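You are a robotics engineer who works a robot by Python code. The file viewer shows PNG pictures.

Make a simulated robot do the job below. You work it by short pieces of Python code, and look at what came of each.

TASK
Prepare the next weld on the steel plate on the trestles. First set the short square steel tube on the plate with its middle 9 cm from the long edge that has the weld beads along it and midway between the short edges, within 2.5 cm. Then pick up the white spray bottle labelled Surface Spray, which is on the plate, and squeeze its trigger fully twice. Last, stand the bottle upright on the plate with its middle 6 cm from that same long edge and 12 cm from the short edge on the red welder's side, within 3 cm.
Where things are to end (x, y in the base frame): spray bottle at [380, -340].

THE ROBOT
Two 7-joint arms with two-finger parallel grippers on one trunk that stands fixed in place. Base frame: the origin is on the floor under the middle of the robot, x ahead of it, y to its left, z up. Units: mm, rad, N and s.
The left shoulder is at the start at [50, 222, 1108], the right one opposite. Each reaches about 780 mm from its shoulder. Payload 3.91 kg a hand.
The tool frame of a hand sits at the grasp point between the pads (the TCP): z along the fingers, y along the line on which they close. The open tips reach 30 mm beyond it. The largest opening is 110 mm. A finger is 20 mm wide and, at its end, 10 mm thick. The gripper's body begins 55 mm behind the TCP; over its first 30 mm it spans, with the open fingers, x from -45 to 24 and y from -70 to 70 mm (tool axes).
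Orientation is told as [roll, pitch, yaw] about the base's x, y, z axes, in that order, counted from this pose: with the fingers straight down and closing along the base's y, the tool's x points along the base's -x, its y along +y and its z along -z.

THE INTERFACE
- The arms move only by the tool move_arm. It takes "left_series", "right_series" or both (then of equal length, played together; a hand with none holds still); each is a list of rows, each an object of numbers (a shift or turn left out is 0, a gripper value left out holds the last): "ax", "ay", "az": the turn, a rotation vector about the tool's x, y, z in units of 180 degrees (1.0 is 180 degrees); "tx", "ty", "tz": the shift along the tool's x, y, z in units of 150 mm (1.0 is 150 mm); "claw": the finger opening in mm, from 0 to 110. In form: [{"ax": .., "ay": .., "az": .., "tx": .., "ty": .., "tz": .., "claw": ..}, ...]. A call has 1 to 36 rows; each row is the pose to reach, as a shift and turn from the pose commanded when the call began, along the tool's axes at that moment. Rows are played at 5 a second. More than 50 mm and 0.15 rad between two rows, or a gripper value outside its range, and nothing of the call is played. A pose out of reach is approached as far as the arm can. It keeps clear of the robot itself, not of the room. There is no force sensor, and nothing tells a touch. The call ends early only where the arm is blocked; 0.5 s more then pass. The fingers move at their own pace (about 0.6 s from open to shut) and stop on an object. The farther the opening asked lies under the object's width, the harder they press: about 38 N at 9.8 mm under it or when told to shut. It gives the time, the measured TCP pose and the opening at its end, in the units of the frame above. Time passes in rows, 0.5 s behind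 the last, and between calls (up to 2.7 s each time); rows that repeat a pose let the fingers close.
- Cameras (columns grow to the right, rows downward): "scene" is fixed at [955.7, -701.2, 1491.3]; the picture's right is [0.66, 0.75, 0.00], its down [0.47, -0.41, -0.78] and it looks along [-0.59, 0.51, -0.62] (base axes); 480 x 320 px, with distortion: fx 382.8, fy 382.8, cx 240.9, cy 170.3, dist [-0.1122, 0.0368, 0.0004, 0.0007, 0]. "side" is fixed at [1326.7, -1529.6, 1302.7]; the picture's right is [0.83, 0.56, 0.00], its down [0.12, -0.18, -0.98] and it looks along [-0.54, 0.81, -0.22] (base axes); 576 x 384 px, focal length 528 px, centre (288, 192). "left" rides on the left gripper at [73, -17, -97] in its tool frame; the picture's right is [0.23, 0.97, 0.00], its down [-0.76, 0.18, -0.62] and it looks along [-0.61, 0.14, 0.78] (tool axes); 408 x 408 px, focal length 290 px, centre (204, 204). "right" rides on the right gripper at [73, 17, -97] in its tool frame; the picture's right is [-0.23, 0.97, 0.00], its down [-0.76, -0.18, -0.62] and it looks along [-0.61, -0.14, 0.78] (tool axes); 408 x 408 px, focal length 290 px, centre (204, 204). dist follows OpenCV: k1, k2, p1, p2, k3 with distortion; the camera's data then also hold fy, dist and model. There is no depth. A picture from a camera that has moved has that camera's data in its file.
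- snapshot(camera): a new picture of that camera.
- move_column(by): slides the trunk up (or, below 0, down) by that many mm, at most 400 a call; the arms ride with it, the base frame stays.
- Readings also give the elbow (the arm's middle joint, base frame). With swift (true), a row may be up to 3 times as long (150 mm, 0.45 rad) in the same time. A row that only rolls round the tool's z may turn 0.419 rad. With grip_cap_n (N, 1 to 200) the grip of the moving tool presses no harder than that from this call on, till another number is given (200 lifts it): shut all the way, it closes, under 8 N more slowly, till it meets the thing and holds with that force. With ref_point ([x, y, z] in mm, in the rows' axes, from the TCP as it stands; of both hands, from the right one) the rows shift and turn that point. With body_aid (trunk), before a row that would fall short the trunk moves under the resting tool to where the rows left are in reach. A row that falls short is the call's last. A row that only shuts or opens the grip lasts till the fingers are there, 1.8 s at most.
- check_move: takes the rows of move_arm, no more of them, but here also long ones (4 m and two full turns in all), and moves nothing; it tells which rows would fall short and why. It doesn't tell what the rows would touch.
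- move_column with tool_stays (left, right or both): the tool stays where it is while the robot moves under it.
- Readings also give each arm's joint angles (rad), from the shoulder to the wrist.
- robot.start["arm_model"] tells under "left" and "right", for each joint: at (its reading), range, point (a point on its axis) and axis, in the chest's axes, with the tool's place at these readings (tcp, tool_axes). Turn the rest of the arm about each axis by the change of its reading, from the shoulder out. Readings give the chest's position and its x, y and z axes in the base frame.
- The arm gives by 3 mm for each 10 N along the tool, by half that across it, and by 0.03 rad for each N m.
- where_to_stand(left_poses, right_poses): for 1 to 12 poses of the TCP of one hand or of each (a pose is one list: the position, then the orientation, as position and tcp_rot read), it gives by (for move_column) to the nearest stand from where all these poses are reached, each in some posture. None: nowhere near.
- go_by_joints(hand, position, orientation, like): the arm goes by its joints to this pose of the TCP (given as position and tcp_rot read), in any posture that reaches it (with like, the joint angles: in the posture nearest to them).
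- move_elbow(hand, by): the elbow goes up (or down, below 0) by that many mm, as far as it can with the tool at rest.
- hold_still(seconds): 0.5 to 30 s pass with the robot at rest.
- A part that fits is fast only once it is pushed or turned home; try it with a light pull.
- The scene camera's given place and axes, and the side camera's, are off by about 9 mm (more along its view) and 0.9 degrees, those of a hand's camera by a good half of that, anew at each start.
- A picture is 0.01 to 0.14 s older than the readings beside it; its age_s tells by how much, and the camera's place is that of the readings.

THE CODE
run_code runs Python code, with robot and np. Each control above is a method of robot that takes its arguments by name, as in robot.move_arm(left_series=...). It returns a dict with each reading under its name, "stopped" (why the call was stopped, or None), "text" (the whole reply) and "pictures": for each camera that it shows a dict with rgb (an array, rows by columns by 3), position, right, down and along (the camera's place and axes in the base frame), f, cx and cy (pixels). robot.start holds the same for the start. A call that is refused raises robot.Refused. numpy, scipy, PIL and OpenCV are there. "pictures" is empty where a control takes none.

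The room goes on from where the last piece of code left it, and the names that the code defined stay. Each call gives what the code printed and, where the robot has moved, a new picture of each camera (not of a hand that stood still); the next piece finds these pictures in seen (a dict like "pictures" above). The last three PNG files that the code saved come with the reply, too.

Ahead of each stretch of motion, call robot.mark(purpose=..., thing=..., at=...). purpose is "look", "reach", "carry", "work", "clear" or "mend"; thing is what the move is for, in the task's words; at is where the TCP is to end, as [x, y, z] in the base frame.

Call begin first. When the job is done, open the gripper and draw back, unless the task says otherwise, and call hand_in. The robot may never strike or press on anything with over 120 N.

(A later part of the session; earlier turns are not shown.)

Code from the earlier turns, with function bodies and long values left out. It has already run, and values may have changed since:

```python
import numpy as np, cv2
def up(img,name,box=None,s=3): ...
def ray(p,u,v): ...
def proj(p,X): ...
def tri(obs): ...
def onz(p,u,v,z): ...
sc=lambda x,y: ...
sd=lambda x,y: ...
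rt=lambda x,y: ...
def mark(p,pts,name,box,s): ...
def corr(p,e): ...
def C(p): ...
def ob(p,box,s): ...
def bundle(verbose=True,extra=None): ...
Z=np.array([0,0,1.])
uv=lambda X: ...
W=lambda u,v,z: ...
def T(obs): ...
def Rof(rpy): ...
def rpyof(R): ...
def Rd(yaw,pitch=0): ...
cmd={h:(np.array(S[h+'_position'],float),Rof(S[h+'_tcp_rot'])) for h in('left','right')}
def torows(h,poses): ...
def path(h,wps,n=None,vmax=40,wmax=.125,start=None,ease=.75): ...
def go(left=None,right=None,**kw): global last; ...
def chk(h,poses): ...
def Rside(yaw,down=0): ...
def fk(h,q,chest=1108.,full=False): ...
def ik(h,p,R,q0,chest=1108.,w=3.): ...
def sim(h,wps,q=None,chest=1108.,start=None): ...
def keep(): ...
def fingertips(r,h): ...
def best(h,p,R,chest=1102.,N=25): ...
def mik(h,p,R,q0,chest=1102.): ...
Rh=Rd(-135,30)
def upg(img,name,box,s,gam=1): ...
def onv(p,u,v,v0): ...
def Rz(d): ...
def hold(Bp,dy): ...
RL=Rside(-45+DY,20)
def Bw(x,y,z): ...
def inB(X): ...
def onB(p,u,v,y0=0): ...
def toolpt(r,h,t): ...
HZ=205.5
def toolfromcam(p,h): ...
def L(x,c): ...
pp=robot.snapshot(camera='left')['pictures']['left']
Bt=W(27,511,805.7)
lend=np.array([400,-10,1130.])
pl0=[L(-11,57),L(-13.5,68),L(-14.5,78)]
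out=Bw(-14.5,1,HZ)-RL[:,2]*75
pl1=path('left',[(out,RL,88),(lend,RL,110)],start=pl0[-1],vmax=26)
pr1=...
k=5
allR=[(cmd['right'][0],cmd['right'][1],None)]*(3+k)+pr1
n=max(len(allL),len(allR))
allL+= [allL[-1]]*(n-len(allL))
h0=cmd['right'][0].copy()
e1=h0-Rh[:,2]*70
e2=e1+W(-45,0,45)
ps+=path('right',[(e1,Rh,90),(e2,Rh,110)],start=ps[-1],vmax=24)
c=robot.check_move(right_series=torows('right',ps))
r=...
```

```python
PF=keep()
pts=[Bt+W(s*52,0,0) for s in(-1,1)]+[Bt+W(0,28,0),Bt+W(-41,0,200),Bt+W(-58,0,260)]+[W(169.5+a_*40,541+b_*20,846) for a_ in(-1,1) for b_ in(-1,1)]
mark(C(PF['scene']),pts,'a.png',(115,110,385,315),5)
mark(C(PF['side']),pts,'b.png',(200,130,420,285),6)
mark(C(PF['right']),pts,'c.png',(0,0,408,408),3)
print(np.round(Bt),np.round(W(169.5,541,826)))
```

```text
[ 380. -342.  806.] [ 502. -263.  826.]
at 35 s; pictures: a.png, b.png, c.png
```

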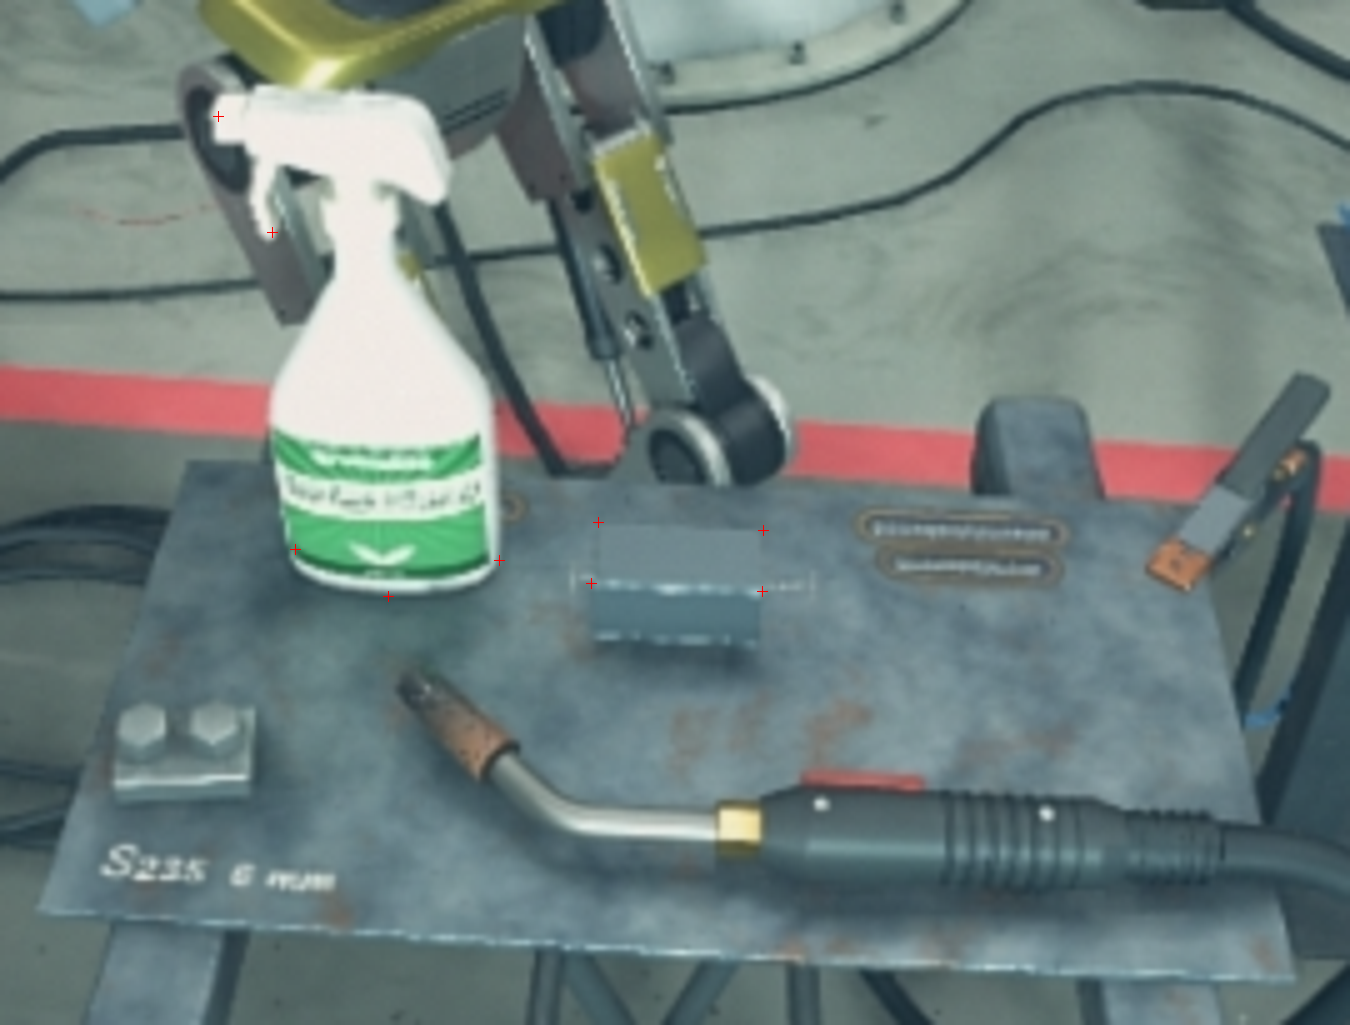

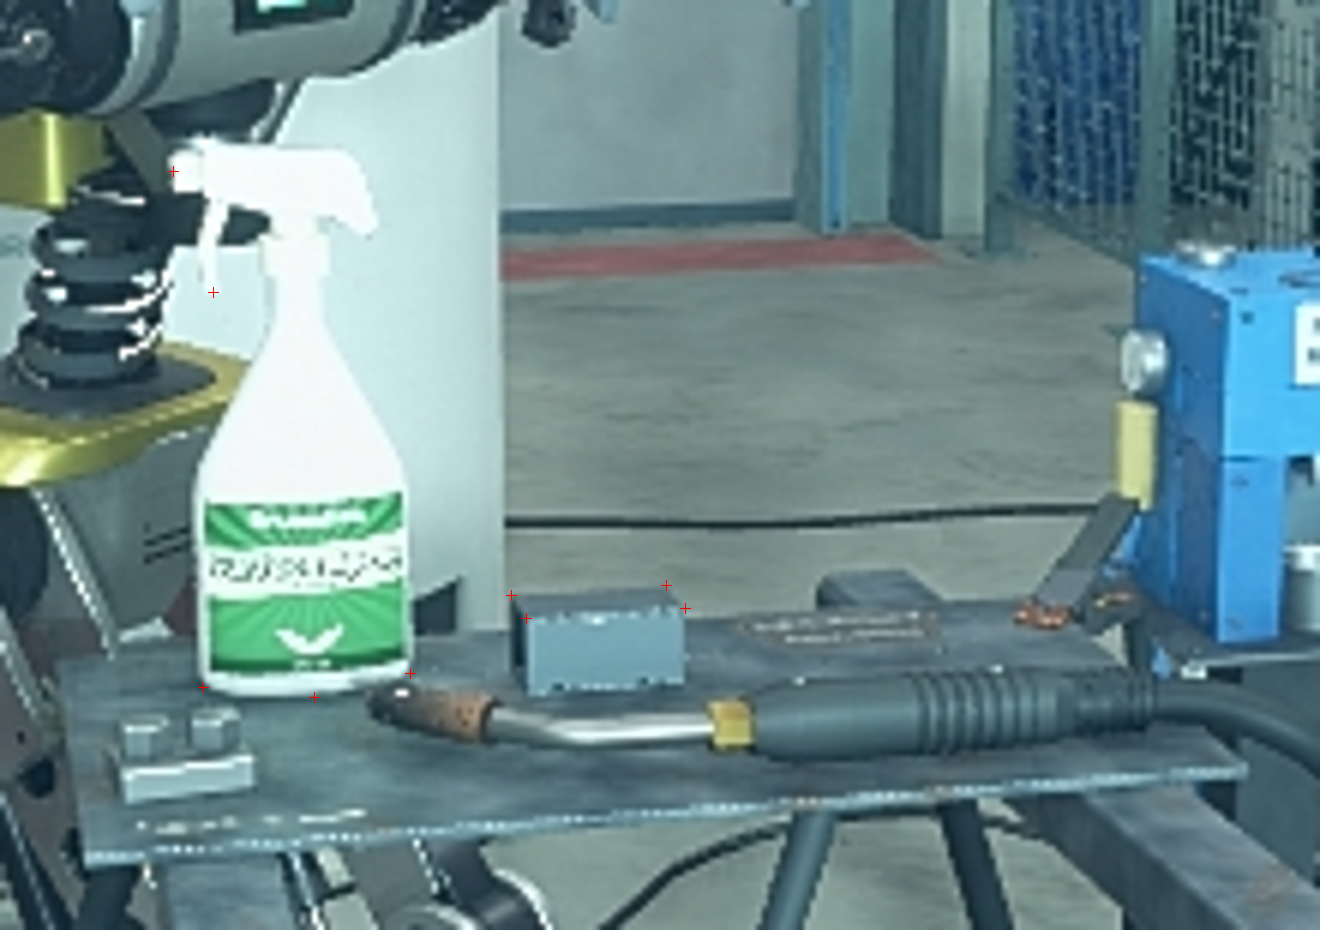

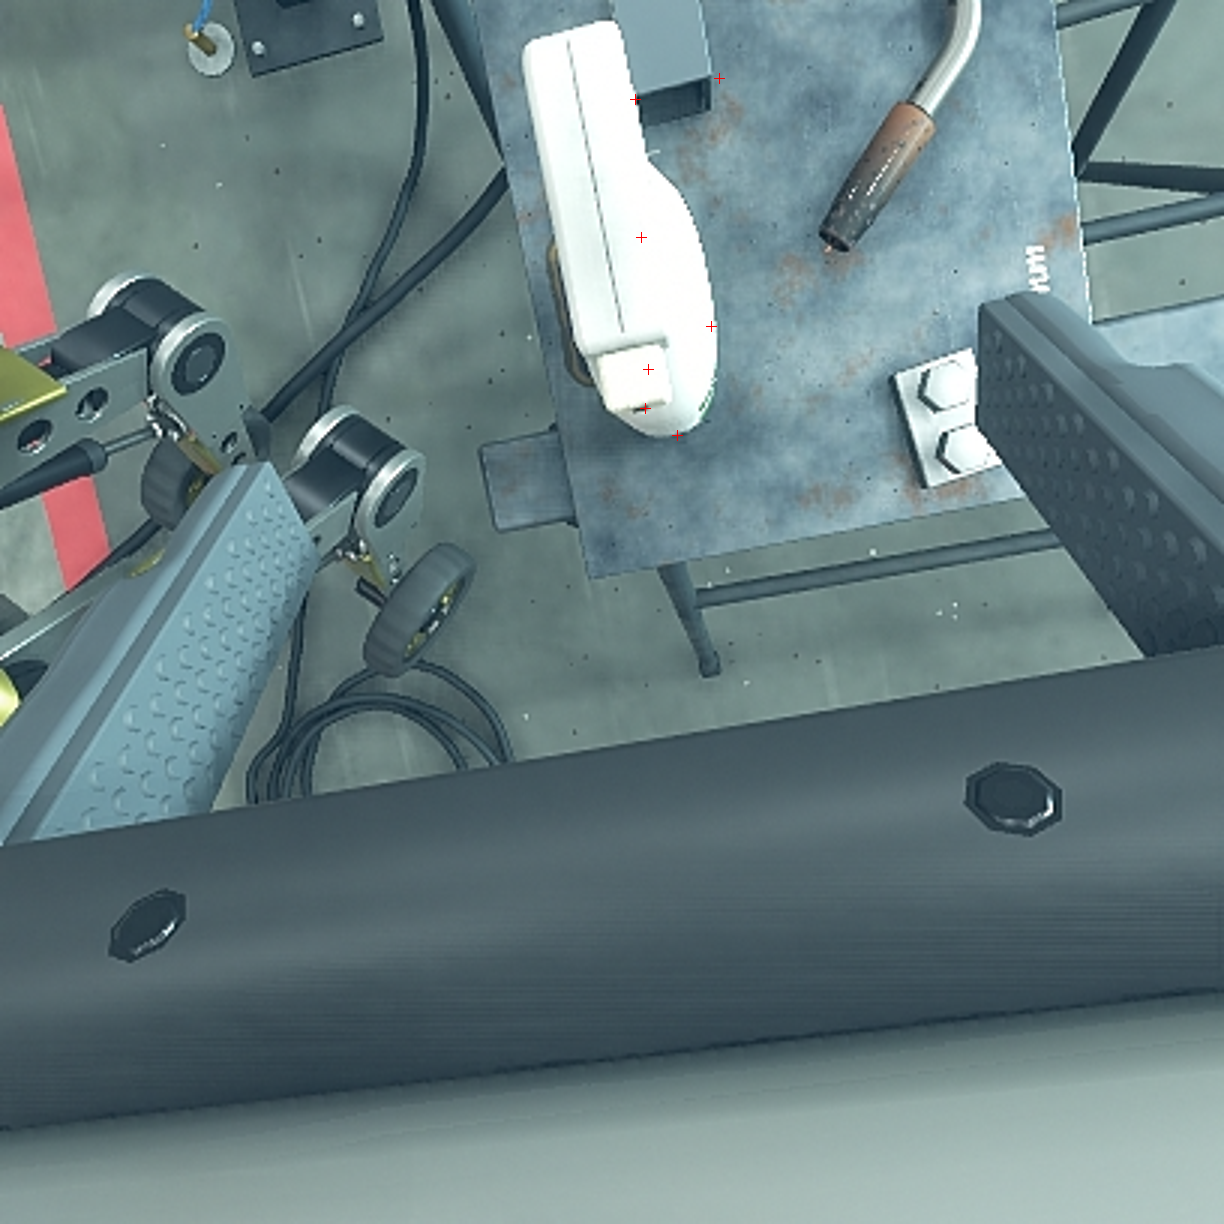

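Request:
hand_in()

```text
Handed in.
```

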